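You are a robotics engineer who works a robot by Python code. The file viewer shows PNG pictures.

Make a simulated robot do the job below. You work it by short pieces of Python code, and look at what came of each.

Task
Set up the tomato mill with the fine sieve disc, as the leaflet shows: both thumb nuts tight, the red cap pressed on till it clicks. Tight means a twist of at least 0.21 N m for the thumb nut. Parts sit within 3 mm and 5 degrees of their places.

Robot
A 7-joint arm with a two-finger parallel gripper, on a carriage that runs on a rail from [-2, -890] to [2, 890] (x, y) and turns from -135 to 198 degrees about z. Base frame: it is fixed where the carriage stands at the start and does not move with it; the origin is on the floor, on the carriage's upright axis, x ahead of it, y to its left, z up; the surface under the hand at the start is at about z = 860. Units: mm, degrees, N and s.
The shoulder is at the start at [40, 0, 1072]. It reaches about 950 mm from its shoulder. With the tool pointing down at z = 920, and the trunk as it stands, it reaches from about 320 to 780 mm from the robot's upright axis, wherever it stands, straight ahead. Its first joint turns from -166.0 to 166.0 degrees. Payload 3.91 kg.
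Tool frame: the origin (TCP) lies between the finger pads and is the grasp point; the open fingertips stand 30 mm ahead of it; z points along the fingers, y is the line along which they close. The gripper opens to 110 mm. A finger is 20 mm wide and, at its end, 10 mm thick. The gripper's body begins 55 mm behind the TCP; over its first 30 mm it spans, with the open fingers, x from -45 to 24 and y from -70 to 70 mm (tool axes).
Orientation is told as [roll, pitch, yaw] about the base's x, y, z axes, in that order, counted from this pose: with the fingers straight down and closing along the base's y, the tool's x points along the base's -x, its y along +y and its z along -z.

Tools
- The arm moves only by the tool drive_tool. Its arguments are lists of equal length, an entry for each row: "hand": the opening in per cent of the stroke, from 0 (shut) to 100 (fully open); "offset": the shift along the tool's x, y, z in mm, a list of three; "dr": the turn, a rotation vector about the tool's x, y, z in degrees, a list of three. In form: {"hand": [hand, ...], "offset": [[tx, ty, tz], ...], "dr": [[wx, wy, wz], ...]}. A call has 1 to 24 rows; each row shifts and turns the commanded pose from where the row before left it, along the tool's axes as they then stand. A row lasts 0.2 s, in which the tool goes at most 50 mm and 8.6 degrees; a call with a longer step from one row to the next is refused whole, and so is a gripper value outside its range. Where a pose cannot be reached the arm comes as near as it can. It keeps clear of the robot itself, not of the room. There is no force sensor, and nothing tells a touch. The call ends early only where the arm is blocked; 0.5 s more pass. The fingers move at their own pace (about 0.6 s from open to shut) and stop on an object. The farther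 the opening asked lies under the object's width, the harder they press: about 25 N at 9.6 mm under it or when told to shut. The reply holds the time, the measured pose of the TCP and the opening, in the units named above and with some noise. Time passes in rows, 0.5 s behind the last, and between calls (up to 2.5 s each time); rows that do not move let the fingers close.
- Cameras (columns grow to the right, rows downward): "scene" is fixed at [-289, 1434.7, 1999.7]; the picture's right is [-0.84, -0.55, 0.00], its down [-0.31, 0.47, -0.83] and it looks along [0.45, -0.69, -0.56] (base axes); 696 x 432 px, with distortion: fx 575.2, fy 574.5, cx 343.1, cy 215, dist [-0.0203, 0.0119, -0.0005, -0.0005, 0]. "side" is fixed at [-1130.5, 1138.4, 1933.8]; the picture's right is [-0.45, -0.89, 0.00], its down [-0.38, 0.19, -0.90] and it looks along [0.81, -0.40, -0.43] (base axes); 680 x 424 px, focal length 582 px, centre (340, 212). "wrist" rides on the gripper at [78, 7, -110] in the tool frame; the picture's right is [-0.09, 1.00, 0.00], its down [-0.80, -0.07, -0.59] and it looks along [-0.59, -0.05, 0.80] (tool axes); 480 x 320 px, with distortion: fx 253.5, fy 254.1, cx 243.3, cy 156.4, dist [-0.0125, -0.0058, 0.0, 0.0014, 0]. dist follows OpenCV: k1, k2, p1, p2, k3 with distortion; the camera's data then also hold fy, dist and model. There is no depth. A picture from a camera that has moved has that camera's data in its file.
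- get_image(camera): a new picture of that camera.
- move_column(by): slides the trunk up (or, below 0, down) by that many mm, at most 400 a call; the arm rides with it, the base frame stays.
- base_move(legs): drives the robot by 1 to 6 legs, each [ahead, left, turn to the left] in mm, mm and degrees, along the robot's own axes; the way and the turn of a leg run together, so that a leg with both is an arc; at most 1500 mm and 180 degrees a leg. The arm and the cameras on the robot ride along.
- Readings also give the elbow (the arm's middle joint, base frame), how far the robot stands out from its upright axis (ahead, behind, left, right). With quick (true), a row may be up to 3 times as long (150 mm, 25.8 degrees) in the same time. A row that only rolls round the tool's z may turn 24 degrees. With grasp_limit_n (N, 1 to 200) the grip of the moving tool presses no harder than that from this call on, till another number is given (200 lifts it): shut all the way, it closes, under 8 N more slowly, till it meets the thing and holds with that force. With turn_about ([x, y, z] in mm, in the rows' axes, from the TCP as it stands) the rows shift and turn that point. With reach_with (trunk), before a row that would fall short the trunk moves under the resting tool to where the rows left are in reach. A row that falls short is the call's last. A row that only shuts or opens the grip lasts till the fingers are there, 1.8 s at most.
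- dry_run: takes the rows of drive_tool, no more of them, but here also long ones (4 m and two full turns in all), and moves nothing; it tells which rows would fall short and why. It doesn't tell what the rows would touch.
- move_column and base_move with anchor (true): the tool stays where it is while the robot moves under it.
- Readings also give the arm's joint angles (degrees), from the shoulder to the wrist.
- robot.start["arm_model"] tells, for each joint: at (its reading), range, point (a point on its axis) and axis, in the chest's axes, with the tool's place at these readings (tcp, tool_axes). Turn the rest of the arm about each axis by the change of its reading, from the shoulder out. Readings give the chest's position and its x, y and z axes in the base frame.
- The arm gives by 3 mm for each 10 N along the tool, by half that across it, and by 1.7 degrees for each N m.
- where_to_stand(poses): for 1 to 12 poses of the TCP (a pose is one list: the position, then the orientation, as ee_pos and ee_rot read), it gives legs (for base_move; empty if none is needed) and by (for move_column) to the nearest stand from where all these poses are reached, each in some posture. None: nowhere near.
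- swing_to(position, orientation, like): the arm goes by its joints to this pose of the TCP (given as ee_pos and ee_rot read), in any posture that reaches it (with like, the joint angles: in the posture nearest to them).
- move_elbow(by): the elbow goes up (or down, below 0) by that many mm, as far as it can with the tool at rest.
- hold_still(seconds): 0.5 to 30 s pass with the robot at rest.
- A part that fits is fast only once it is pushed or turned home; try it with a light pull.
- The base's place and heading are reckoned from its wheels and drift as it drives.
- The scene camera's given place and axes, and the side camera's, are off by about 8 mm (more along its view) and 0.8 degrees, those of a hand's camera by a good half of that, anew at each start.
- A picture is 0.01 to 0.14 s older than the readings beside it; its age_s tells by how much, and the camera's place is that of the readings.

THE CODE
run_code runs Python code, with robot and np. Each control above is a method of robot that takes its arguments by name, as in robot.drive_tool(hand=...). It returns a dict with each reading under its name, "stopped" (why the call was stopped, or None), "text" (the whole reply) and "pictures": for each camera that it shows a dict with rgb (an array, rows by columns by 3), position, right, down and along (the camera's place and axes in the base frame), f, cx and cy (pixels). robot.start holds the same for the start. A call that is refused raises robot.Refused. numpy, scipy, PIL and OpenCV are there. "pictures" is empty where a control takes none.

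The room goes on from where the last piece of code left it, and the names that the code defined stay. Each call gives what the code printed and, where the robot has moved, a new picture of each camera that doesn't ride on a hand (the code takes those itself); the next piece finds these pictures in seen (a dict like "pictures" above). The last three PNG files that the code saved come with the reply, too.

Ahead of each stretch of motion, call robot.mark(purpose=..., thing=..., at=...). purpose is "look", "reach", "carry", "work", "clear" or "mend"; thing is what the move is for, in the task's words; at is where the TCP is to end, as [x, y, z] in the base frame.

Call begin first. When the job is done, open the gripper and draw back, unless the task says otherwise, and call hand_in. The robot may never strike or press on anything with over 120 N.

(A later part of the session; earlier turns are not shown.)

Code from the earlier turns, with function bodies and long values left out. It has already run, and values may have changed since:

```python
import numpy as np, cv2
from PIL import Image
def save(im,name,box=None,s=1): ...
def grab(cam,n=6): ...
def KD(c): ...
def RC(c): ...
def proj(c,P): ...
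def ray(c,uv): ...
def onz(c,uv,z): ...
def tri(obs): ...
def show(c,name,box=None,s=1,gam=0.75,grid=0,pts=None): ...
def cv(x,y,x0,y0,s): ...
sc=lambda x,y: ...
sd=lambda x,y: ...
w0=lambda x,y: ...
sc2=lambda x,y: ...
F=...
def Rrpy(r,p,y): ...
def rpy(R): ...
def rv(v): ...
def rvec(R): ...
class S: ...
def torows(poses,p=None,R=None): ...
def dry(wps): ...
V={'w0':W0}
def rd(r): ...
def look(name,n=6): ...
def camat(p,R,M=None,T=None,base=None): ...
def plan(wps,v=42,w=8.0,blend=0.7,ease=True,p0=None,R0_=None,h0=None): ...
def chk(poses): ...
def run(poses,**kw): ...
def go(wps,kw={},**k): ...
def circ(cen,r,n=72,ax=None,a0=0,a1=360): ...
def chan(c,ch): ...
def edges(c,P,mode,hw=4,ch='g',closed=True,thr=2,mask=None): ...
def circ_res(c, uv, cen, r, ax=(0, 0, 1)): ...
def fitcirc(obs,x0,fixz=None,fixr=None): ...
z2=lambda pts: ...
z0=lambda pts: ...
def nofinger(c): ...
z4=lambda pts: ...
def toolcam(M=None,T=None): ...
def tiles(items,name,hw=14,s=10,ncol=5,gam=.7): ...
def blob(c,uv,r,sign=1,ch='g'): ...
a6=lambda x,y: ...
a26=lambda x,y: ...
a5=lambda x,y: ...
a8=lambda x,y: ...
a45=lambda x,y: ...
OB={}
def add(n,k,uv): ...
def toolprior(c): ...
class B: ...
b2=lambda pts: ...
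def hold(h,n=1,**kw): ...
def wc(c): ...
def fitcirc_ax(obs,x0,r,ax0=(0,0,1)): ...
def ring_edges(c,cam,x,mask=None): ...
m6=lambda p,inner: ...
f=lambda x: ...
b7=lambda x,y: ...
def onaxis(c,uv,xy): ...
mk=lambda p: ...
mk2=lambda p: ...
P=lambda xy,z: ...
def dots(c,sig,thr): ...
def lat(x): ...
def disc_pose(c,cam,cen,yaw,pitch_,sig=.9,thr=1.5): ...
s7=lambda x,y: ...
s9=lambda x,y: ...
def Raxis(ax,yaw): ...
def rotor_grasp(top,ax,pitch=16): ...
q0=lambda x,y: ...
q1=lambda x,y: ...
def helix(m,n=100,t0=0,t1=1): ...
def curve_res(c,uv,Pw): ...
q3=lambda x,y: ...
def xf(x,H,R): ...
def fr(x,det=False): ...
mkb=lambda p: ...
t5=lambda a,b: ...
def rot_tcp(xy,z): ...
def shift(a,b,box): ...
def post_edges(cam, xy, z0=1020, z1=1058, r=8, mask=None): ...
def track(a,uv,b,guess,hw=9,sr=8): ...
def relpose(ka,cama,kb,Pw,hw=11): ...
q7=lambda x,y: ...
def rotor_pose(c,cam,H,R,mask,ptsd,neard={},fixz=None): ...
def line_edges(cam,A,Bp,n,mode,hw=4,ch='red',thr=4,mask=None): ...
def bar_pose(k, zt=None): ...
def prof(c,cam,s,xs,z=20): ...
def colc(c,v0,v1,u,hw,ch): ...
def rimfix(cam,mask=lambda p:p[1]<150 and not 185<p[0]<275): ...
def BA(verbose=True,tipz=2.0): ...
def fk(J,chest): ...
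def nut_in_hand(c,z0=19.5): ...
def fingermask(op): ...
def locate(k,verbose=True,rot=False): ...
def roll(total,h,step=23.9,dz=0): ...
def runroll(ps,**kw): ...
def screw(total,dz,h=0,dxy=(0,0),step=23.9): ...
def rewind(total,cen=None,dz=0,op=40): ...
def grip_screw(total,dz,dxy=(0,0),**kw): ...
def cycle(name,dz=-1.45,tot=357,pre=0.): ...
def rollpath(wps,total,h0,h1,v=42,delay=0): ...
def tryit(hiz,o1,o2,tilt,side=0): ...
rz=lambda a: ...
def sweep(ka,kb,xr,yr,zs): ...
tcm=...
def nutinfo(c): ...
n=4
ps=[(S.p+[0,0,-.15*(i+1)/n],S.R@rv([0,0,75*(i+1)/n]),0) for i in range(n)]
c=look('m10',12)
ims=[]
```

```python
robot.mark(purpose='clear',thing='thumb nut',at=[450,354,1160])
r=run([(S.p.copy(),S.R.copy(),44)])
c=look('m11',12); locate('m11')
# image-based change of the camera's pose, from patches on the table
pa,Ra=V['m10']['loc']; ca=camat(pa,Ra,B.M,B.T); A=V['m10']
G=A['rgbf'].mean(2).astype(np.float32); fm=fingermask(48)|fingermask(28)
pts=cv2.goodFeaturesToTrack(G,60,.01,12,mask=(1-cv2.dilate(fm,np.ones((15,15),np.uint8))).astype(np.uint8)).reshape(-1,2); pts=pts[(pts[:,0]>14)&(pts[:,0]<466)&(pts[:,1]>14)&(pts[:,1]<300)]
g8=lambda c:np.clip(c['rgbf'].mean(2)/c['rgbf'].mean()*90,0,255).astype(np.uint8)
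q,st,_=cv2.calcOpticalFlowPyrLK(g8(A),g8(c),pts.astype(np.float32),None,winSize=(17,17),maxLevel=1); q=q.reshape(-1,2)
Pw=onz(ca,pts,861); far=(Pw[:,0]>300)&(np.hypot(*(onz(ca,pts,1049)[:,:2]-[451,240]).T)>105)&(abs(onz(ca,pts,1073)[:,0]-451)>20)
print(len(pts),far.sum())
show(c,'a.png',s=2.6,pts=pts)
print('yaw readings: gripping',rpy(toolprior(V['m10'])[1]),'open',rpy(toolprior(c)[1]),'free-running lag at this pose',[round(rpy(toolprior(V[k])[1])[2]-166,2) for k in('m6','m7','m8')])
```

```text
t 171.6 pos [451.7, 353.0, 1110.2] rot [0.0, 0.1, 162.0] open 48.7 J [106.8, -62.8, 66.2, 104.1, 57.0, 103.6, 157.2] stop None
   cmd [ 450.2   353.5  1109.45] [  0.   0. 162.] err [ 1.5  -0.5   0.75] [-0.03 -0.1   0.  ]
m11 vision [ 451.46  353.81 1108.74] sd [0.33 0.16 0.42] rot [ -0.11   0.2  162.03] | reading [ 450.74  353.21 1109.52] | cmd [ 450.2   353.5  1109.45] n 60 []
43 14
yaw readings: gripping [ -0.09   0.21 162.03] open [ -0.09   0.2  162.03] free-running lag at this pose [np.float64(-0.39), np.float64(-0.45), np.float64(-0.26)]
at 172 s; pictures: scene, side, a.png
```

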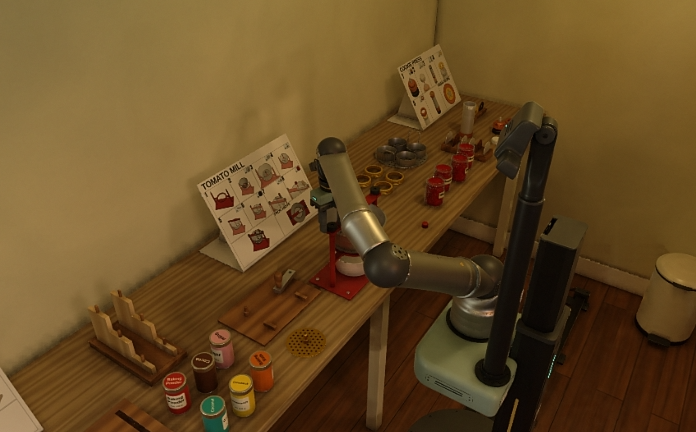

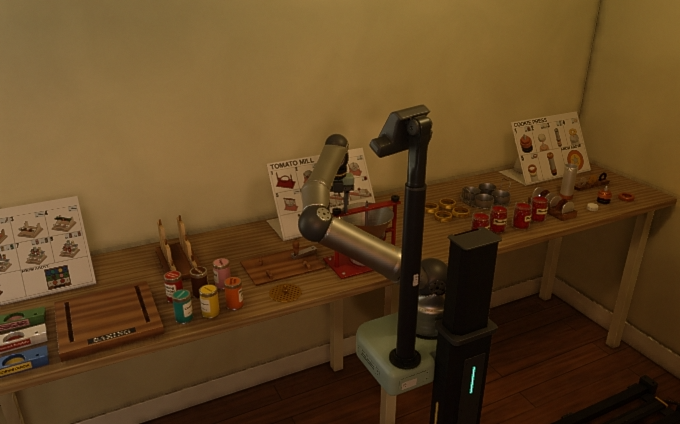

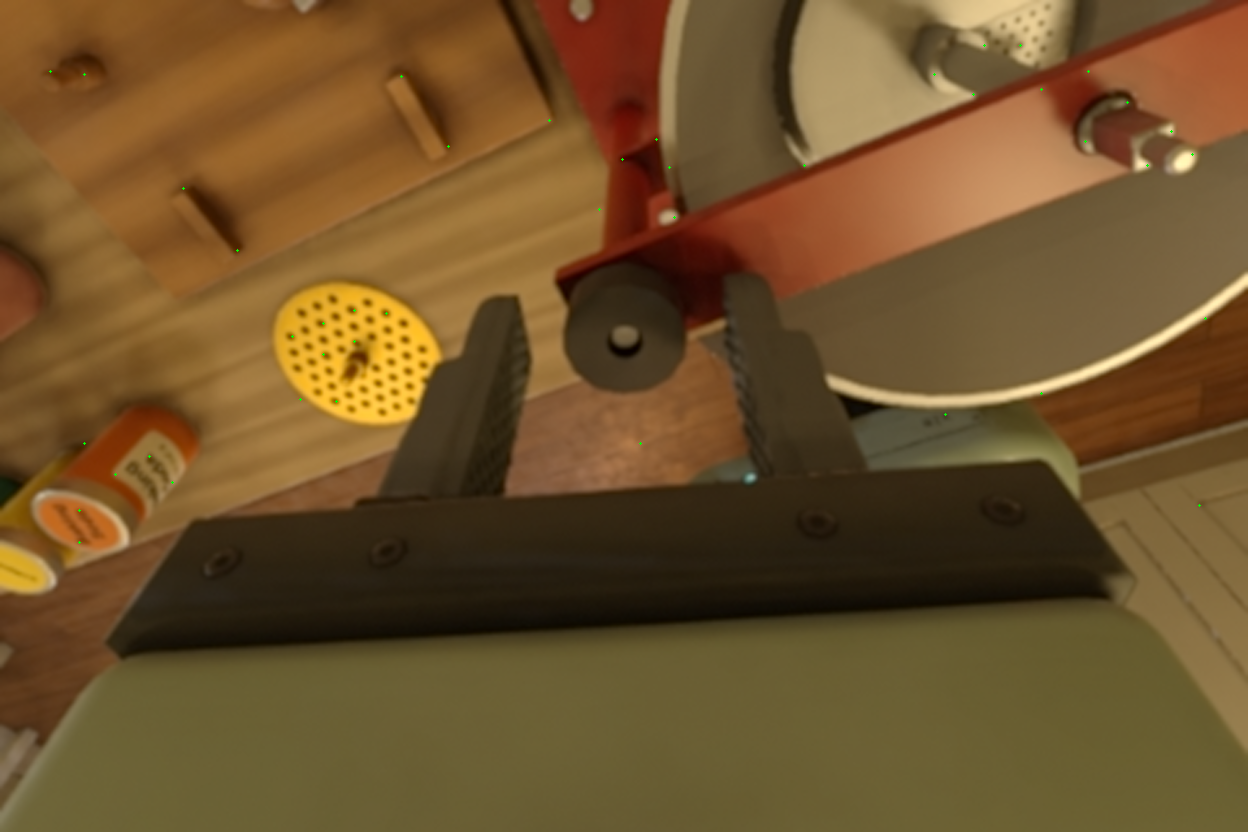

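```python
ch=B.P['crH'].copy(); kn=tri([(B.cam['SC'],F['crankKnob'][0][1]),(B.cam['SD'],F['crankKnob'][1][1])])[0]; print(ch,kn)
cr0=B.cam['r0']; cs_=onz(cr0,[a26(408,141),a26(420,186),a26(603,184),a26(601,137)],ch[2]); print(cs_)
dcr=(cs_[2]+cs_[3]-cs_[0]-cs_[1])[:2]; yawC=np.degrees(np.arctan2(dcr[1],dcr[0])); dcr=np.r_[dcr/np.linalg.norm(dcr),0]; print(yawC)
Rc=Rrpy(0,0,yawC); gc=ch+36*dcr
p0,Rs=S.p.copy(),S.R.copy(); rz=lambda a:Rs@rv([0,0,a]); tot=-((yawC-162)%360); print(tot)
wps=[(p0+[0,0,14],rz(-12),44),(p0+[8,4,50],rz(-70),44),(P([520,395],1165),rz(-170),44),(P(gc[:2],1110),rz(tot+45),44),(P(gc[:2],1030),Rc,42),(P(gc[:2],985),Rc,42,25)]
ps=plan(wps,w=8.5,blend=.5)
robot.mark(purpose='reach',thing='crank',at=[gc[0],gc[1],902])
if chk(ps):
    r=run(ps); print(fk(r['joint angles'],r['chest position']).round()[3:6])
    c=look('c0',10); show(c,'a.png',s=2.6,grid=40); show(c,'b.png',(200,15,290,125),9,grid=10,gam=.6)
```

```text
[582.82 387.74 883.16] [567.74 459.69 933.25]
[[573.64 373.76 883.16]
 [597.71 377.72 883.16]
 [579.15 475.21 883.16]
 [554.82 471.68 883.16]]
100.82960274471526
-298.82960274471526
38 rows, max step [23.2  8.5] every row is in reach
t 176.8 pos [541.5, 403.8, 1146.2] rot [0.2, 0.0, 1.3] open 48.7 J [120.5, -32.2, 113.4, 79.2, 29.5, 87.2, -6.5] stop None
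   cmd [ 539.61  404.83 1145.76] [0.   0.   1.33] err [ 1.89 -1.03  0.44] [ 0.2   0.   -0.02]
t 180.0 pos [577.3, 422.0, 982.1] rot [0.2, -0.1, 100.5] open 46.3 J [126.6, -43.2, 124.0, 87.0, 37.2, 70.1, -109.0] stop None
   cmd [576.06 423.1  985.  ] [  0.     0.   100.83] err [ 1.24 -1.1  -2.9 ] [ 0.06  0.22 -0.33]
[[ 229.  452. 1285.]
 [ 350.  457. 1273.]
 [ 577.  423. 1189.]]
at 180 s; pictures: scene, side, a.png, b.png
```

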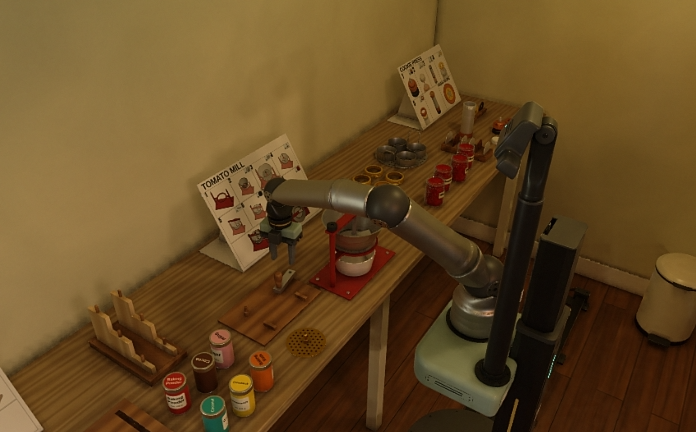

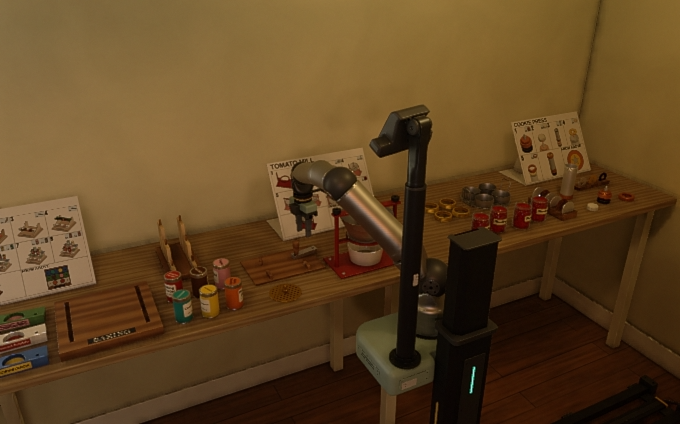

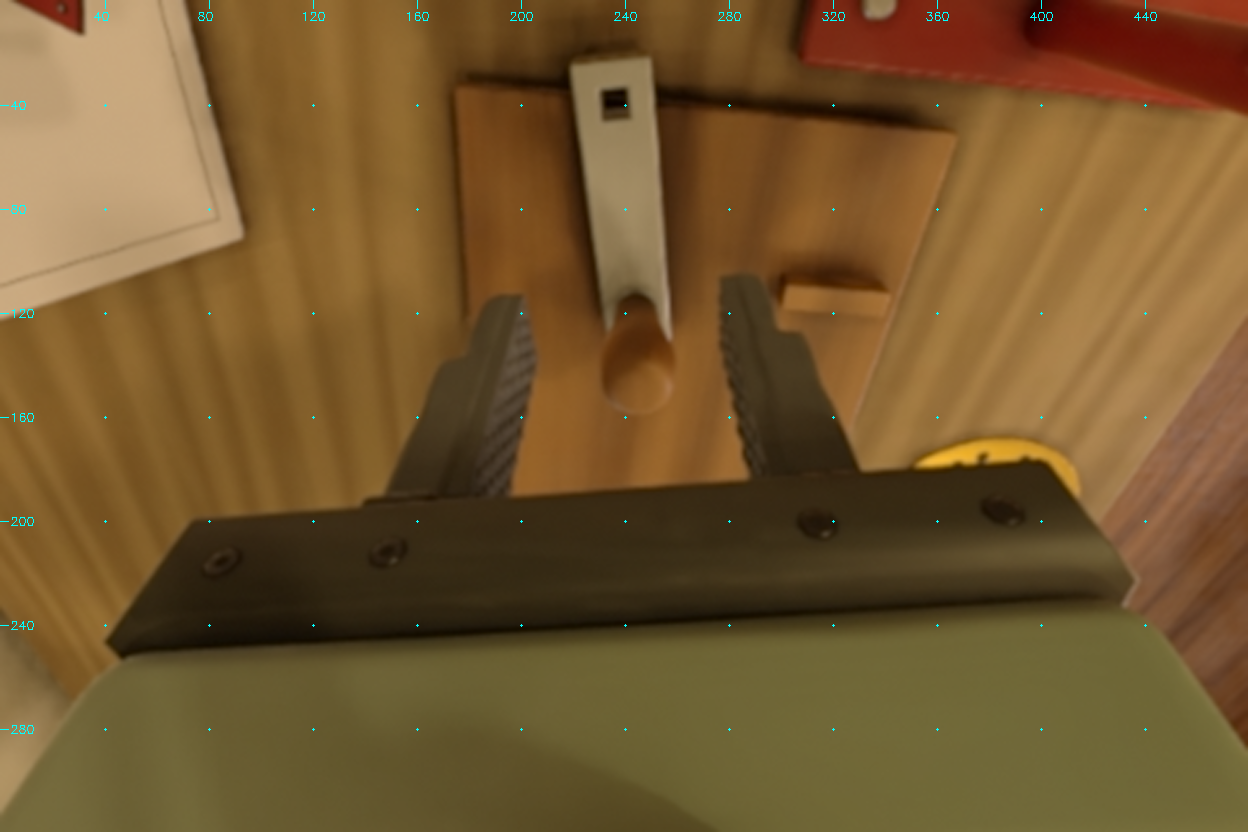

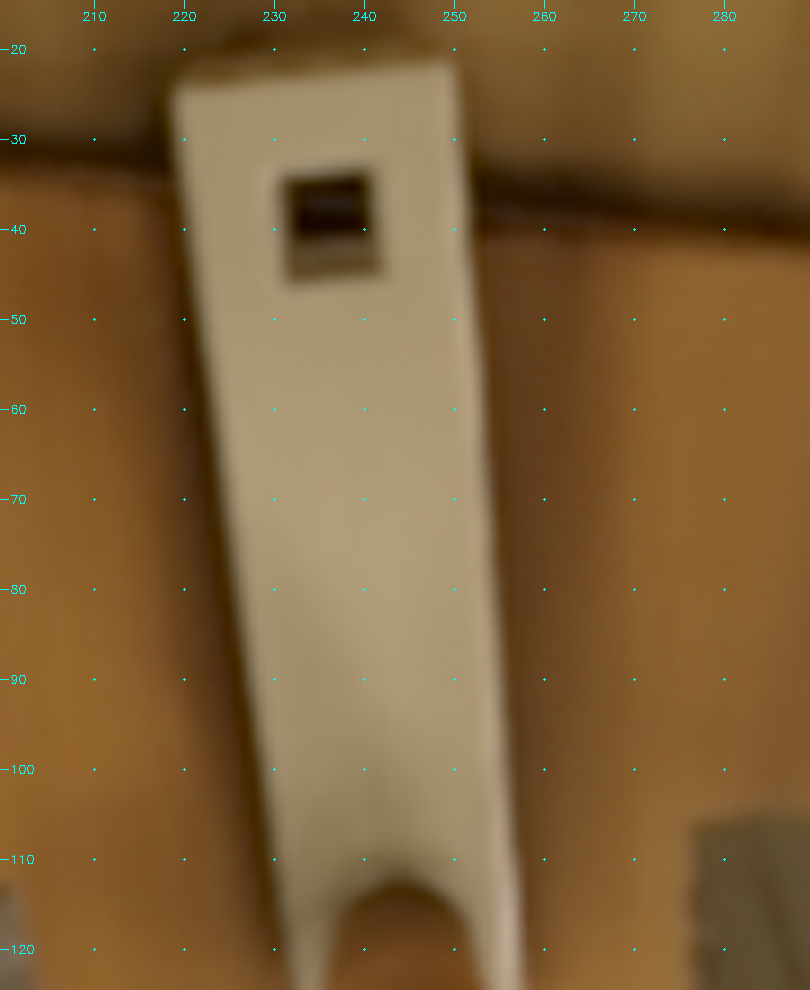

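```python
import inspect
print(S.p, rpy(S.R), S.h)
print(V.keys())
show(V['c0'],'a.png',(0,0,480,320),2.6)
```

```text
[576.06 423.1  985.  ] [  0.     0.   100.83] 42
dict_keys(['w0', 'w1', 'w2', 'w3', 'w4', 'w5', 'w6', 'w7', 'w8', 'w9', 'd0', 'd1', 'd2', 'd3', 'd4', 'r0', 'r1', 'r2', 'r3', 'r4', 'r5', 'r6', 'r7', 'b0', 'b1', 'b2', 'b3', 'b4', 'b5', 'n0', 'n1', 'n2', 'n3', 'n4', 'n5', 'n6', 'n7', 'n8', 'n9', 'n10', 'n11', 'm0', 'm1', 'm2', 'm3', 'm4', 'm5', 'm6', 'm7', 'm8', 'm9', 'm10', 'm11', 'c0'])
at 180 s; pictures: a.png
```

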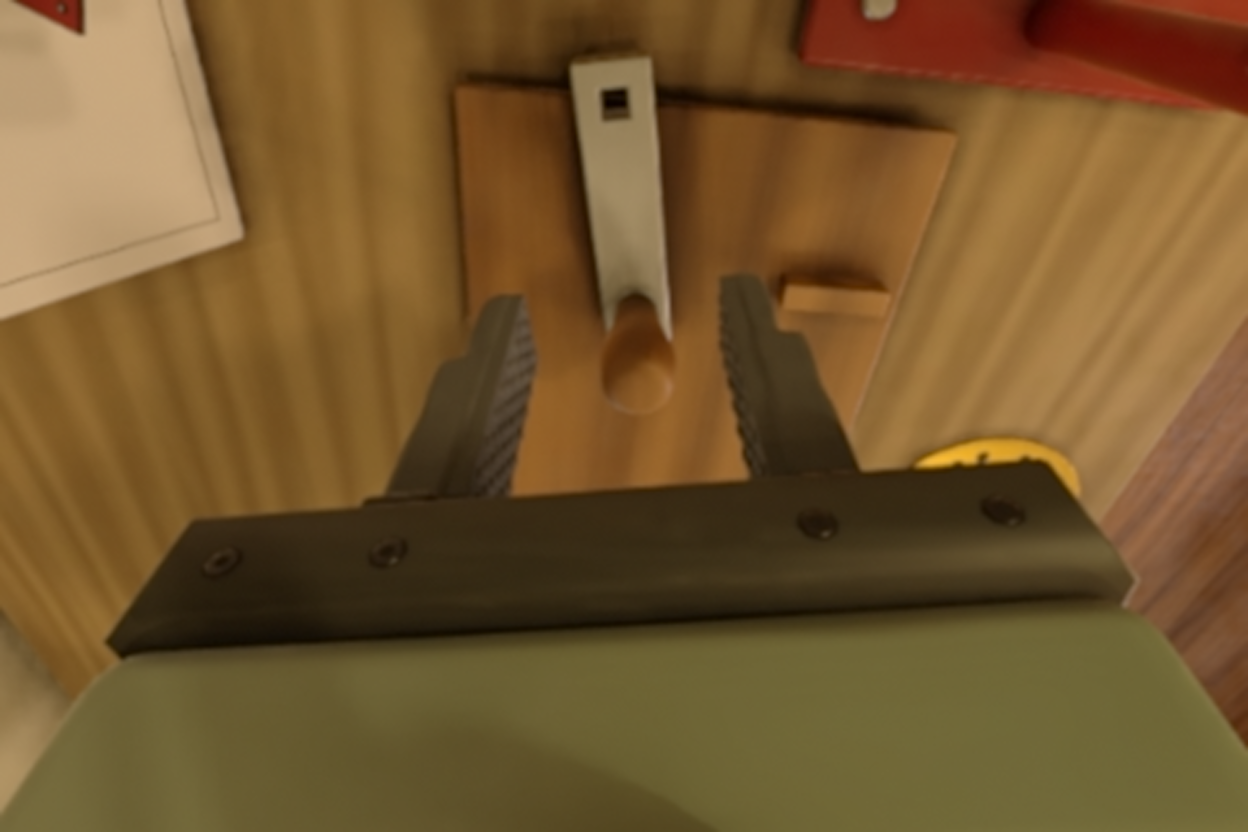

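```python
print({k:list(v) for k,v in OB.items() if k.startswith('cr') or k.startswith('kn')})
print({k:np.round(v,1) for k,v in B.P.items()})
show(V['c0'],'a.png',(190,5,300,170),6,grid=10)
```

```text
{'crH': ['w1', 'w2', 'SC', 'SD', 'r0']}
{'scrBR': array([504.8, 124.5, 870.1]), 'scrBL': array([505.5, 354.9, 870.1]), 'leafBR': array([717.1,  28.4, 864.6]), 'leafBL': array([718.1, 449.7, 864.1]), 'pB': array([727. , 186.5, 881.4]), 'pD': array([754. , 186.6, 926. ]), 'plBR': array([525. , 104.5, 865.2]), 'studR': array([ 451.1,  124.5, 1084.3]), 'studL': array([ 451. ,  354. , 1085.6]), 'crH': array([582.8, 387.7, 883.2]), 'brR': array([495.7, 404.3, 889.1]), 'brC': array([495.7, 519.4, 888.4]), 'scrFL': array([395.6, 354.8, 870.9]), 'nutF': array([323.6, 283.6, 878.3]), 'plFL': array([378.1, 375.1, 861.8]), 'pC': array([753.2,  90.6, 926.5]), 'brL': array([496.3, 634.4, 888.6]), 'pA': array([726.2,  90.9, 882.5]), 'nutB': array([606.7, 148.4, 875.8]), 'rTop': array([599.4, 671.5, 992.7]), 'rSq': array([601.1, 668.8, 984.3]), 'rSh': array([603.3, 664. , 969.9]), 'rHub': array([615.5, 637.9, 893.4]), 'rC1': array([614.8, 589.4, 905.3]), 'rC2': array([644.2, 587.2, 883.4]), 'g0': array([355.3, 568.8, 863.7]), 'g1': array([365.5, 538.5, 863.9]), 'g2': array([396.7, 544.2, 864. ]), 'g3': array([428.1, 562.3, 864. ]), 'g4': array([417.9, 604.7, 863.8]), 'g5': array([386.5, 610.6, 863.9]), 'g6': array([355.4, 604.5, 864.1]), 'scrFR': array([394.7, 125. , 871. ])}
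at 180 s; pictures: a.png
```

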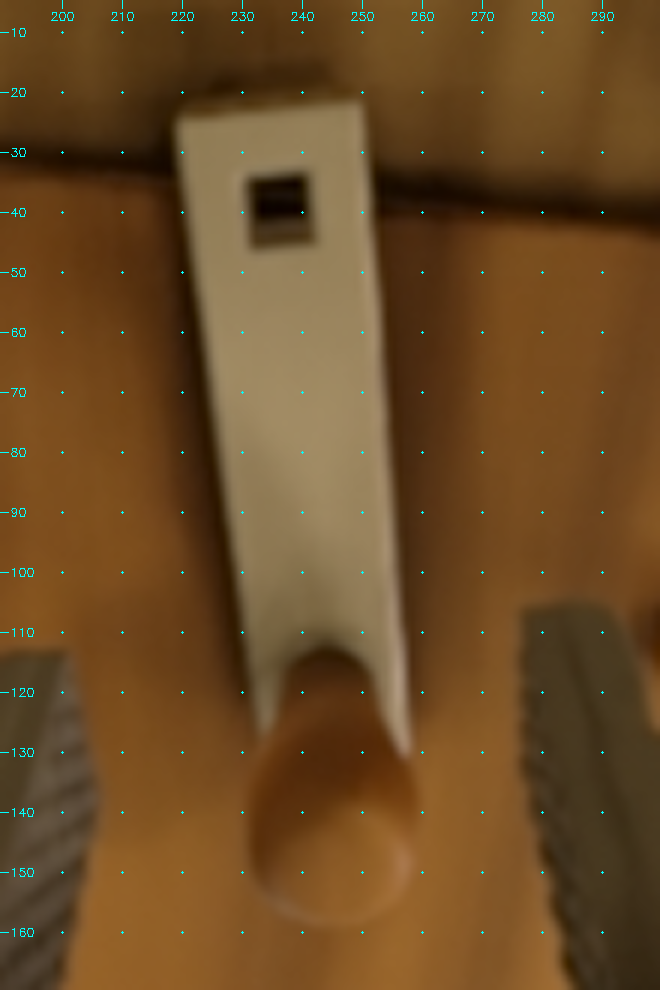

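```python
c=V['c0']
add('crH','c0',(236.1,39.7)); add('leafBL','c0',a26(244,238))
BA(False)
cam=B.cam['c0']; print(B.tool['c0'][0], rpy(B.tool['c0'][1]), B.P['crH'])
z=B.P['crH'][2]
for n,uv in dict(h1=(230.3,34.2),h2=(241,33.2),h3=(242,45.2),h4=(231.2,46.2),e1=(218.6,24.3),e2=(250,21.6),l=(232.3,125),r=(258,125),stem=(244,112)).items(): print(n,onz(cam,uv,z))
for n,uv in dict(b1=a26(457,87),b2=a26(953,133)).items():
    print(n,[onz(cam,uv,zz).round(1) for zz in (866,870,874)])
ts=[]
for k in ['w1','w2','r0','r1','b0','b1','d0','m0','m1']:
    cc=B.cam.get(k) or wc(V[k]); uv=proj(cc,B.P['crH'])[0]; print(k,uv,cc['position'])
```

```text
mount [-0.2   0.08 -0.39  1.42  2.13 -7.48  9.18 -2.53] sd [0.07 0.06 0.06 0.42 0.27 0.99 0.23 1.15] cost 96.1983398108627
[576.71 422.45 983.03] [  0.19   0.03 100.49] [582.63 387.8  883.35]
h1 [587.45 384.19 883.35]
h2 [579.11 382.75 883.35]
h3 [577.56 391.54 883.35]
h4 [586.19 393.04 883.35]
e1 [596.86 377.92 883.35]
e2 [572.92 374.   883.35]
l [580.69 465.23 883.35]
r [555.7  463.13 883.35]
stem [570.57 450.39 883.35]
b1 [array([634.3, 390.5, 866. ]), array([633.4, 389.7, 870. ]), array([632.5, 388.9, 874. ])]
b2 [array([467.1, 390.4, 866. ]), array([469.1, 389.6, 870. ]), array([471. , 388.8, 874. ])]
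w1 [360.2   76.77] [ 372.67  151.2  1424.24]
w2 [369.32  85.31] [ 373.28  152.08 1374.77]
r0 [167.56  62.21] [ 413.82  497.59 1204.2 ]
r1 [ -17.9  -132.56] [ 463.48  656.5  1105.98]
b0 [  60.09 -116.73] [ 489.24  438.15 1075.8 ]
b1 [ -27.4 -156.9] [ 485.88  442.33 1022.6 ]
d0 [200.27 255.48] [ 308.95  466.27 1062.32]
m0 [400.55 248.74] [ 233.42  324.92 1057.33]
m1 [424.57 278.57] [ 245.09  319.03 1011.59]
at 180 s; pictures: none, as the robot has not moved
```

```python
def crop(c,P3,hw=45,s=7,gam=.75):
    cc=c
    uv=proj(cc,P3)[0]; im=cc['rgbf'] if 'rgbf' in cc else cc['rgb'].astype(float)
    im=(np.clip(im/255*1.15,0,1)**gam*255).astype(np.uint8)
    M=np.array([[s,0,-(uv[0]-hw)*s],[0,s,-(uv[1]-hw)*s]],float)
    return cv2.warpAffine(im,M,(2*hw*s,2*hw*s),flags=cv2.INTER_CUBIC)
ims=[]
mid=np.array([577,415,885.])
for k in ['w2','r0','SC','SD']:
    cc=dict(B.cam[k]); 
    ims.append(crop(cc,mid,40,6))
Image.fromarray(np.vstack([np.hstack(ims[:2]),np.hstack(ims[2:])])).save('a.png')
cand=[]
for k in V:
    cc=B.cam.get(k) or wc(V[k]); uv=proj(cc,mid)[0]
    if 10<uv[0]<470 and 5<uv[1]<190 and (mid-cc['position'])@cc['along']>0: cand.append((k,uv.round(),(cc['position']-mid).round()))
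for x in cand: print(x)
```

```text
('w1', array([374.,  73.]), array([-204., -264.,  539.]))
('w2', array([384.,  82.]), array([-204., -263.,  490.]))
('w6', array([195., 144.]), array([-273., -254.,  312.]))
('w7', array([180., 159.]), array([-278., -253.,  256.]))
('w8', array([179., 160.]), array([-278., -254.,  254.]))
('w9', array([207., 149.]), array([-301., -223.,  348.]))
('d2', array([380., 144.]), array([-204., -166.,  282.]))
('d3', array([402., 171.]), array([-202., -166.,  226.]))
('d4', array([360., 116.]), array([-202., -166.,  358.]))
('r0', array([187.,  62.]), array([-163.,   83.,  319.]))
('r3', array([358.,  65.]), array([-237., -164.,  340.]))
('r4', array([372.,  90.]), array([-231., -165.,  287.]))
('r5', array([375.,  95.]), array([-234., -167.,  279.]))
('r6', array([375.,  96.]), array([-235., -166.,  277.]))
('r7', array([333., 101.]), array([-215., -168.,  385.]))
('b2', array([180., 155.]), array([-134., -254.,  362.]))
('b3', array([178., 161.]), array([-136., -253.,  345.]))
('b4', array([177., 165.]), array([-136., -254.,  336.]))
('b5', array([175., 170.]), array([-136., -254.,  322.]))
('n2', array([107., 152.]), array([ -87., -362.,  385.]))
('n3', array([ 96., 164.]), array([ -89., -361.,  347.]))
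('n5', array([ 82., 153.]), array([ -82., -358.,  345.]))
('n6', array([ 95., 164.]), array([ -89., -360.,  345.]))
('n7', array([ 87., 159.]), array([ -86., -358.,  344.]))
('n8', array([ 86., 160.]), array([ -85., -359.,  342.]))
('n9', array([ 86., 160.]), array([ -85., -358.,  341.]))
('n10', array([ 85., 159.]), array([ -86., -358.,  341.]))
('n11', array([ 84., 159.]), array([ -85., -358.,  339.]))
('m2', array([283., 107.]), array([-211.,  -52.,  388.]))
('m3', array([287., 121.]), array([-211.,  -52.,  344.]))
('c0', array([240.,  75.]), array([  6., -72., 216.]))
at 180 s; pictures: a.png
```

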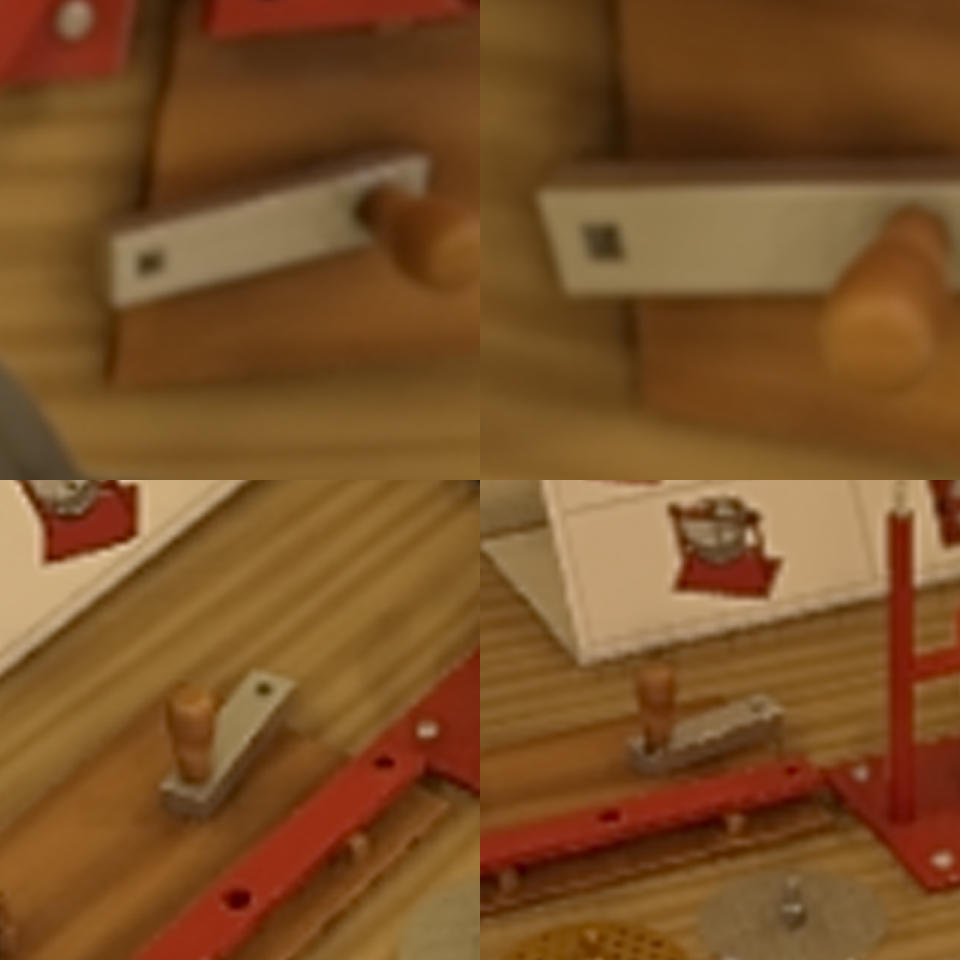

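```python
ch=np.array([582.6,387.9,883.3]); yw=100.7
dcr=np.array([np.cos(np.radians(yw)),np.sin(np.radians(yw)),0]); ncr=np.array([-dcr[1],dcr[0],0])
def crop2(cc,P3,pts,hw=40,s=7,gam=.65):
    a=np.ascontiguousarray(crop(cc,P3,hw,s,gam)); uv0=proj(cc,P3)[0]
    for col,Q in pts:
        for u in proj(cc,Q): cv2.circle(a,(int(round((u[0]-uv0[0]+hw)*s)),int(round((u[1]-uv0[1]+hw)*s))),2,col,-1)
    return a
def cp(dz): return [ch+a*dcr+b*ncr+[0,0,dz] for a in(-12.2,20,50,84) for b in(-12.2,12.2)]
pts=[((0,255,0),cp(0)),((0,255,255),cp(-10)),((255,0,255),cp(-16))]
ims=[]
for k in ['r0','d2','d4','w7']:
    cc=B.cam.get(k) or wc(V[k]); ims.append(crop2(cc,mid,pts,36,8))
Image.fromarray(np.vstack([np.hstack(ims[:2]),np.hstack(ims[2:])])).save('a.png')
```

```text
at 180 s; pictures: a.png
```

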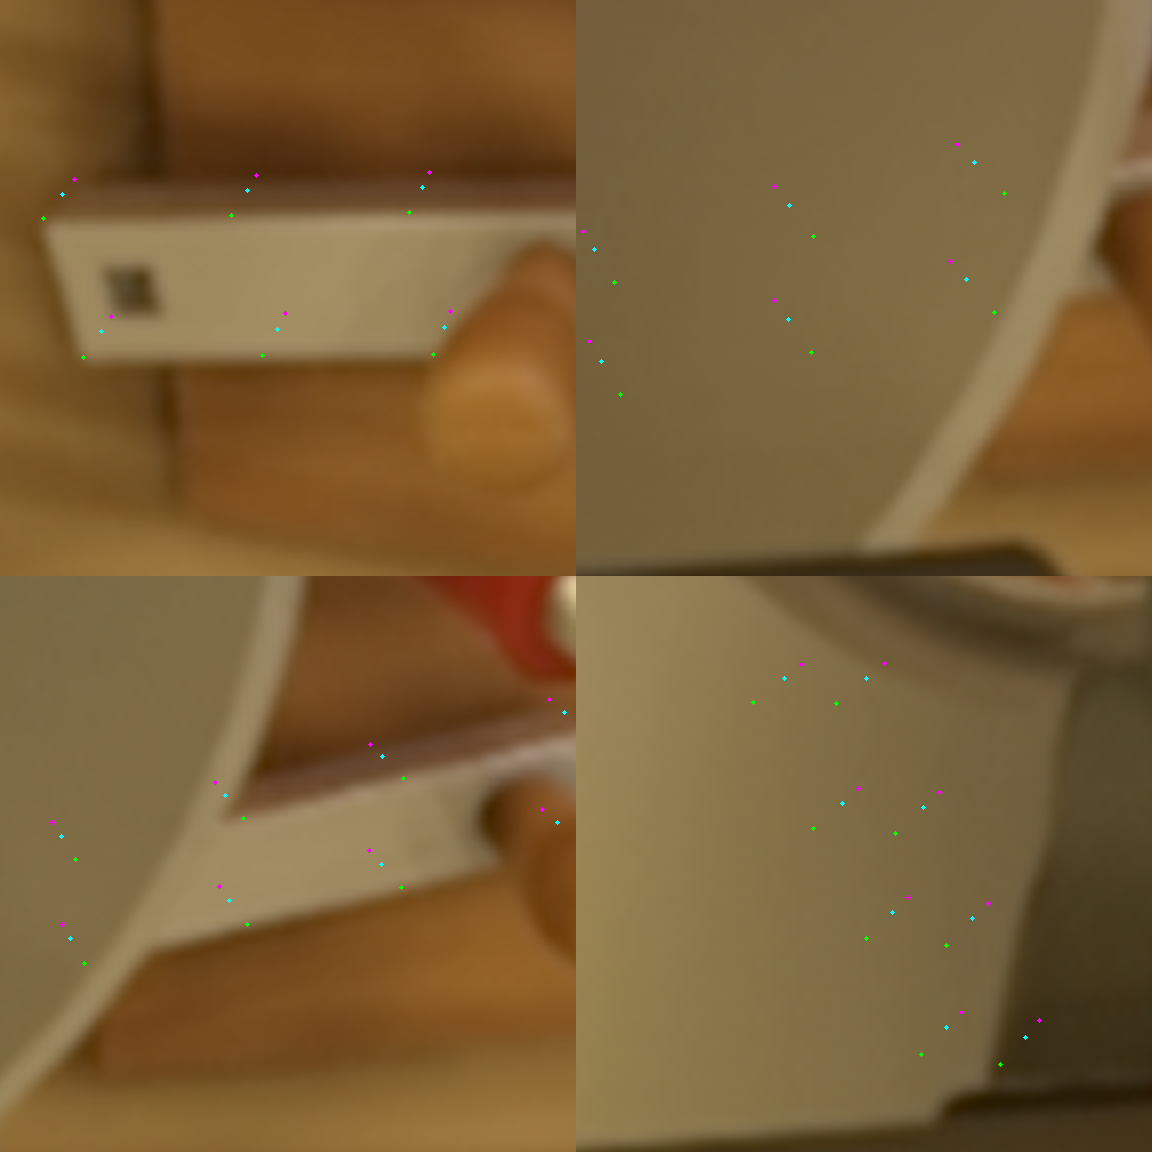

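```python
Rc=Rrpy(0,0,101.0); gc=ch+37*dcr
pg=np.array([gc[0]-0.6,gc[1]+0.6,903.0])
robot.mark(purpose='reach',thing='crank',at=pg.tolist())
ps=plan([(P(pg[:2],925),Rc,40,36),(pg,Rc,36,14)],blend=0.5)
chk(ps); run(ps)
look('c1',4); show(V['c1'],'a.png',(120,0,360,200),4.5,grid=20)
cc=wc(V['c1']); print(proj(cc,ch), toolprior(V['c1'])[0])
```

```text
5 rows, max step [25.7  0.1] every row is in reach
t 181.4 pos [576.0, 424.3, 902.5] rot [0.2, -0.1, 100.9] open 40.0 J [127.3, -49.4, 126.5, 91.4, 43.8, 62.3, -113.7] stop None
   cmd [575.13 424.86 903.  ] [  0.   0. 101.] err [ 0.87 -0.56 -0.5 ] [ 0.06  0.22 -0.1 ]
[[232.24  69.08]] [575.44 424.42 902.3 ]
at 181 s; pictures: scene, side, a.png
```

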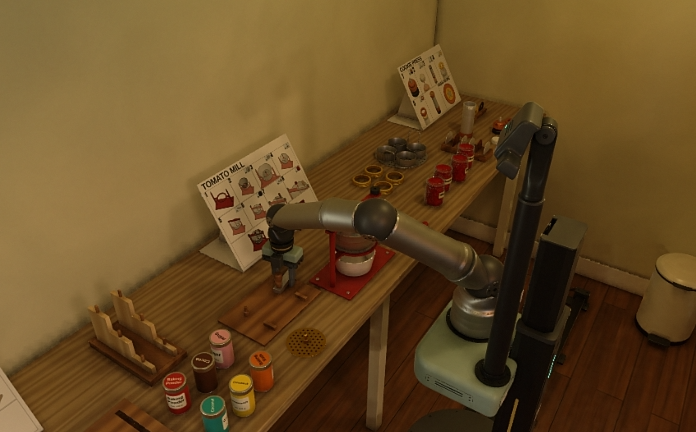

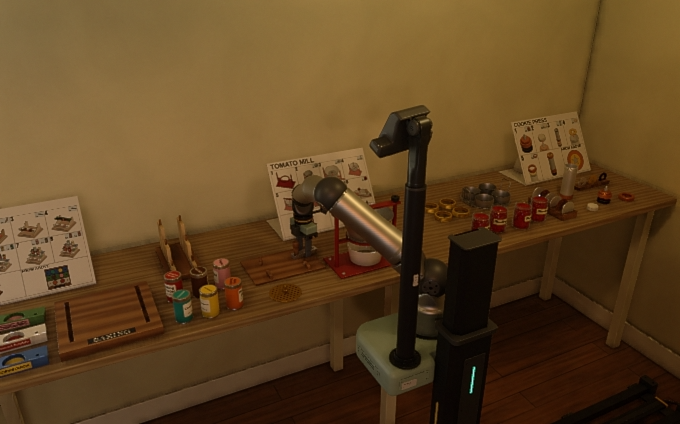

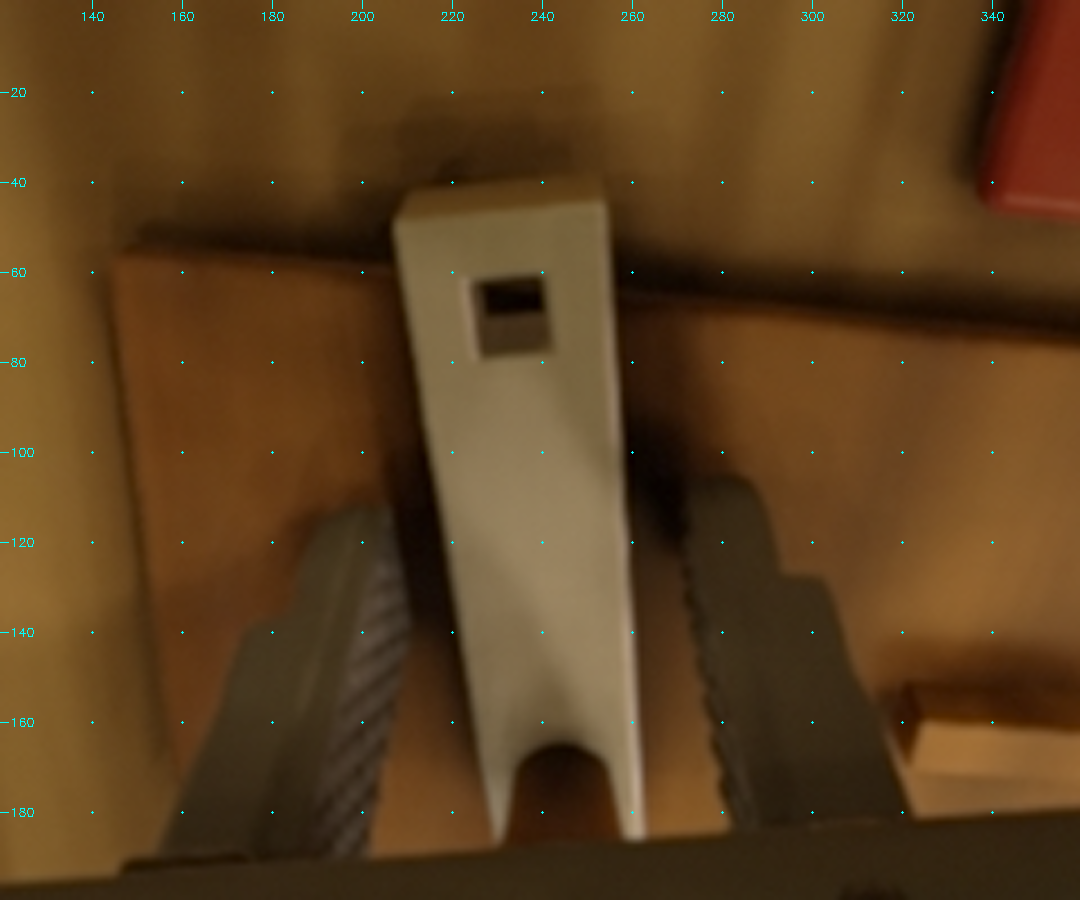

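```python
pg2=pg+[0,0,-1.2]
Rk=Rrpy(0,0,-90.0)
ph=np.array([451.0,239.2-24-37,1141.0])
wps=[(P(pg[:2],925),Rc,0,20),(P(pg[:2],1015),Rc,0),((560,390,1135),Rrpy(0,0,72),0),((505,285,1165),Rrpy(0,0,-10),0),((455,185,1150),Rrpy(0,0,-82),0),(ph,Rk,0,20)]
ps=plan(wps,p0=pg2,h0=0,w=8.3)
ok=chk([(pg2,Rc,0)]+ps)
print(robot.dry_run(**torows([ps[i] for i in np.linspace(0,len(ps)-1,20).round().astype(int)]))['text'][:600])
if ok:
    run([(pg2,Rc,0)]*3,grasp_limit_n=200)
    look('c2',3); print(S.last['opening'])
    if 19<S.last['opening']<27:
        robot.mark(purpose='carry',thing='crank',at=[451.0,202.2,1107.0])
        run(ps)
        look('c3',6); show(V['c3'],'a.png',(0,0,480,320),2.6)
    else: show(V['c2'],'a.png',(0,0,480,320),2.6)
```

```text
29 rows, max step [38.9  8.1] every row is in reach
every row is in reach
t 182.0 pos [575.9, 424.4, 902.5] rot [0.2, 0.0, 100.9] open 23.5 J [127.3, -49.4, 126.5, 91.4, 43.8, 62.2, -113.7] stop None
   cmd [575.13 424.86 901.8 ] [  0.   0. 101.] err [ 0.77 -0.46  0.7 ] [-0.04  0.2  -0.1 ]
23.5
t 187.3 pos [471.3, 212.3, 1154.4] rot [0.1, 0.1, -62.3] open 23.5 J [123.0, -49.0, 72.4, 96.8, 46.8, 98.6, 12.4] stop None
   cmd [ 468.84  212.68 1154.15] [  0.     0.   -62.07] err [ 2.46 -0.38  0.25] [ 0.14 -0.04 -0.23]
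t 188.6 pos [452.5, 175.7, 1140.5] rot [-0.2, 0.1, -90.1] open 23.5 J [127.0, -52.7, 69.1, 101.1, 48.9, 99.5, 31.4] stop None
   cmd [ 451.   178.2 1141. ] [  0.   0. -90.] err [ 1.5 -2.5 -0.5] [ 0.1  0.2 -0.1]
at 189 s; pictures: scene, side, a.png
```

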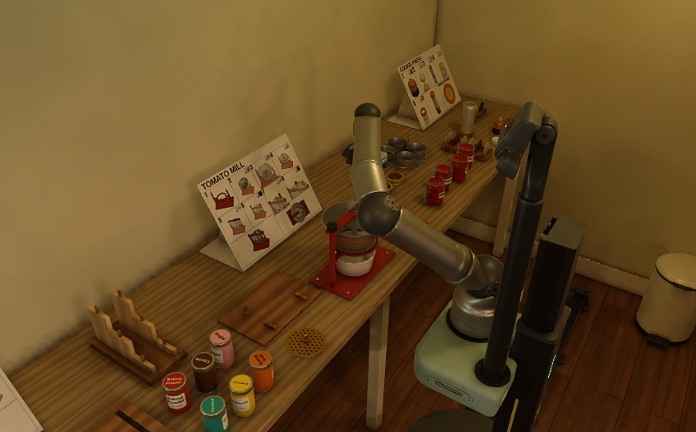

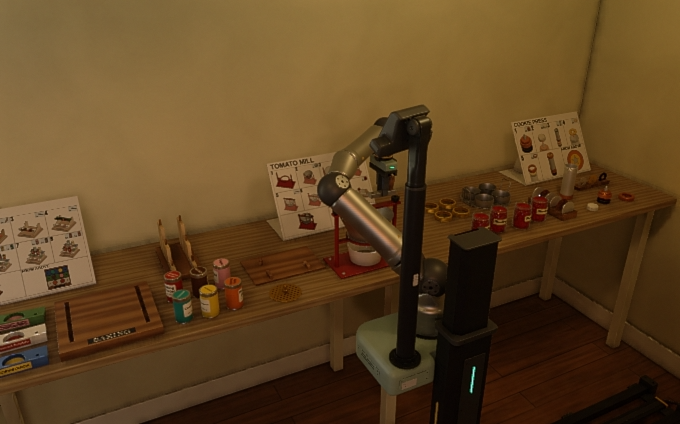

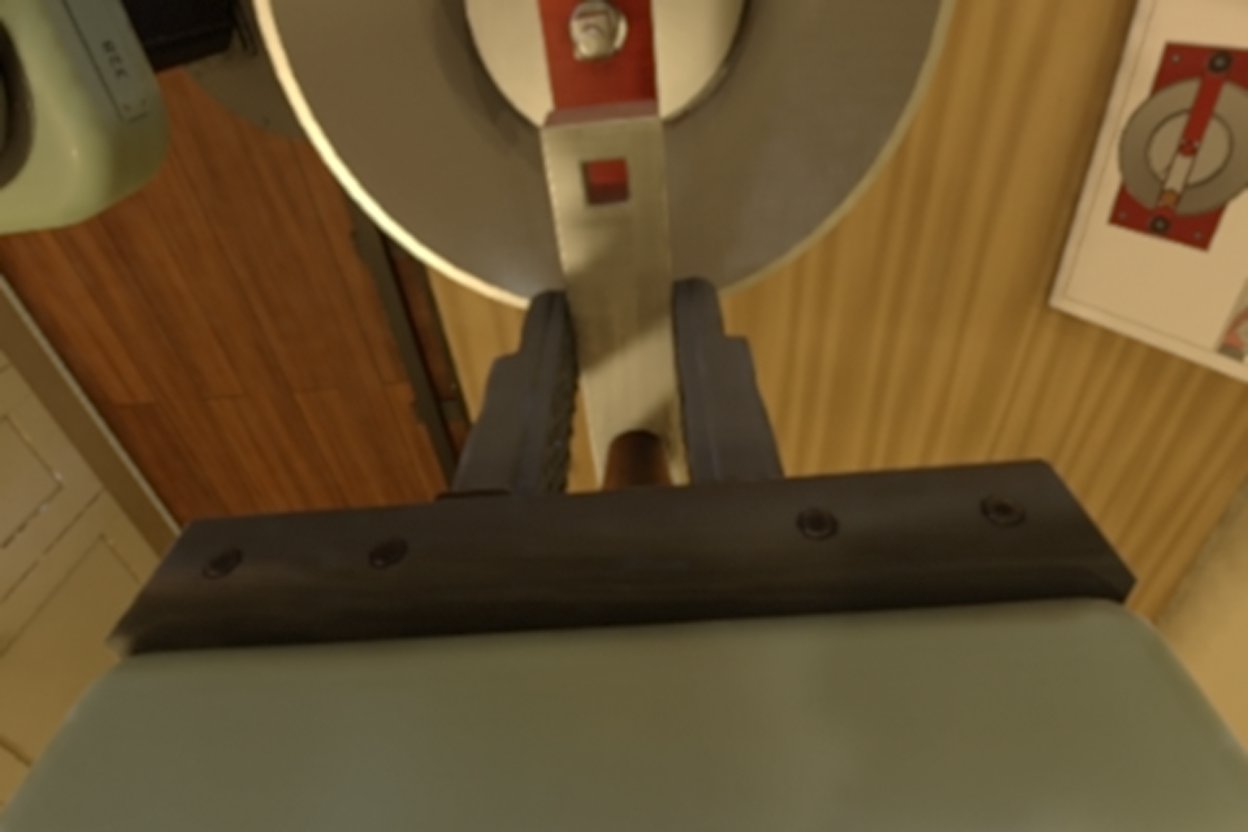

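```python
c=V['c3']
show(c,'a.png',(195,0,270,95),10,gam=.9,grid=5)
show(V['c2'],'b.png',(195,30,270,95),10,gam=.9,grid=5)
locate('c3')
p,R=c['loc']; cam=camat(p,R,B.M,B.T,c)
print(proj(cam,[[451,239.2,z] for z in(1074.5,1091,1099.7)]))
```

```text
c3 vision [ 451.99  178.8  1139.87] sd [0.21 0.28 0.23] rot [ -0.26   0.23 -90.06] | reading [ 451.65  177.26 1140.46] | cmd [ 451.   178.2 1141. ] n 84 []
[[229.26   9.46]
 [227.97  12.92]
 [227.18  15.02]]
at 189 s; pictures: a.png, b.png
```

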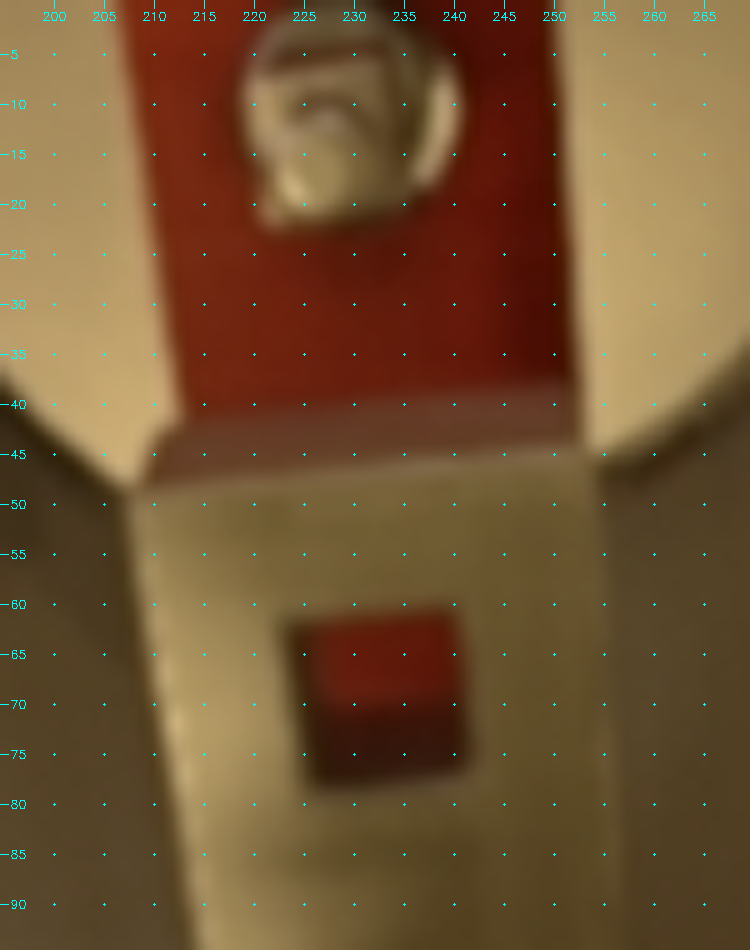

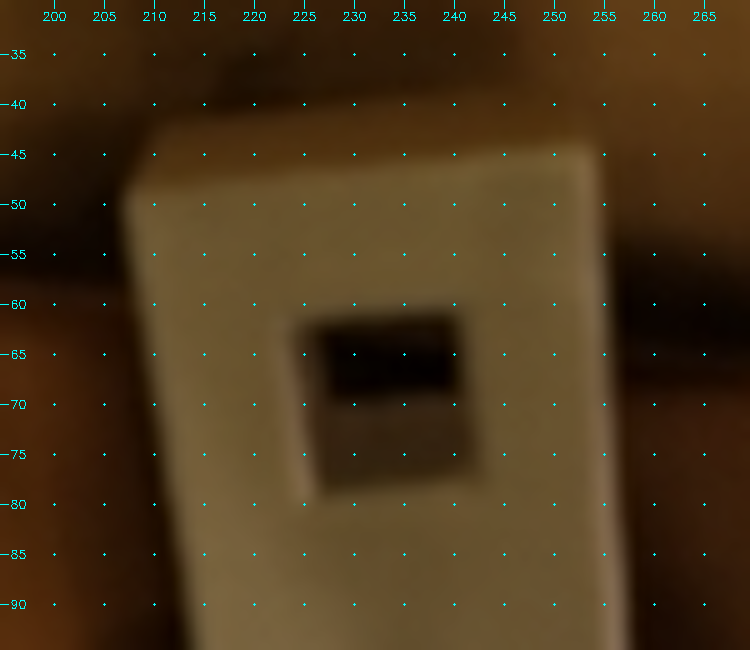

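```python
c=V['c3']; p,R=c['loc']; cam=camat(p,R,B.M,B.T,c)
zt=p[2]-19.0
H=onz(cam,[(222.7,61.8),(240.3,60.2),(242,77.3),(225,79.2)],zt); print(H, H.mean(0))
Q=onz(cam,[(219.8,7.2),(233.6,4.9),(235,20.3),(221,22.5)],1091); print(Q,Q.mean(0))
def yawsq(Q):
    a=[np.degrees(np.arctan2(*(Q[(i+1)%4]-Q[i])[[1,0]])) for i in range(4)]; return [(round((x+45)%90-45,1),round(np.linalg.norm(Q[(i+1)%4]-Q[i]),1)) for i,x in enumerate(a)]
print(yawsq(H),yawsq(Q))
E=onz(cam,[(207.2,48.7),(253.6,44.3)],zt); print(E,E.mean(0))
print('bridge',onz(cam,[(206.5,0),(212.7,41),(250.3,0),(252.7,37)],1073.4))
print('collar',onz(cam,[(218.7,10),(241,9.5)],1074.5))
im=c['rgbf']; g=im[0:30,212:248]
g=cv2.resize(g,None,fx=24,fy=24,interpolation=cv2.INTER_LANCZOS4); bl=cv2.GaussianBlur(g,(0,0),30); g=g+1.2*(g-bl)
g=np.ascontiguousarray(np.clip(g*1.3,0,255).astype(np.uint8))
for u,v in proj(cam,[[451+a*4,239.2+b*4,1091] for a in(-1,1) for b in(-1,1)]): cv2.circle(g,(int((u-212+.5)*24),int((v+.5)*24)),3,(0,255,0),-1)
for u,v in proj(cam,circ([451,239.2,1099.7],3,24)): cv2.circle(g,(int((u-212+.5)*24),int((v+.5)*24)),2,(0,255,255),-1)
for u,v in proj(cam,circ([451,239.2,1074.5],7,40)): cv2.circle(g,(int((u-212+.5)*24),int((v+.5)*24)),2,(255,0,255),-1)
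Image.fromarray(g).save('a.png')
```

```text
[[ 447.24  220.31 1120.87]
 [ 456.54  220.23 1120.87]
 [ 456.55  211.13 1120.87]
 [ 447.18  210.99 1120.87]] [ 451.88  215.66 1120.87]
[[ 446.72  242.53 1091.  ]
 [ 454.71  242.89 1091.  ]
 [ 454.62  235.01 1091.  ]
 [ 446.27  234.66 1091.  ]] [ 450.58  238.77 1091.  ]
[(np.float64(-0.5), np.float64(9.3)), (np.float64(0.0), np.float64(9.1)), (np.float64(0.9), np.float64(9.4)), (np.float64(-0.4), np.float64(9.3))] [(np.float64(2.6), np.float64(8.0)), (np.float64(-0.7), np.float64(7.9)), (np.float64(2.4), np.float64(8.4)), (np.float64(-3.3), np.float64(7.9))]
[[ 440.27  227.57 1120.87]
 [ 464.04  227.37 1120.87]] [ 452.15  227.47 1120.87]
bridge [[ 437.45  245.63 1073.4 ]
 [ 437.41  221.62 1073.4 ]
 [ 464.64  242.95 1073.4 ]
 [ 464.57  221.48 1073.4 ]]
collar [[ 444.32  239.56 1074.5 ]
 [ 458.37  238.46 1074.5 ]]
at 189 s; pictures: a.png
```

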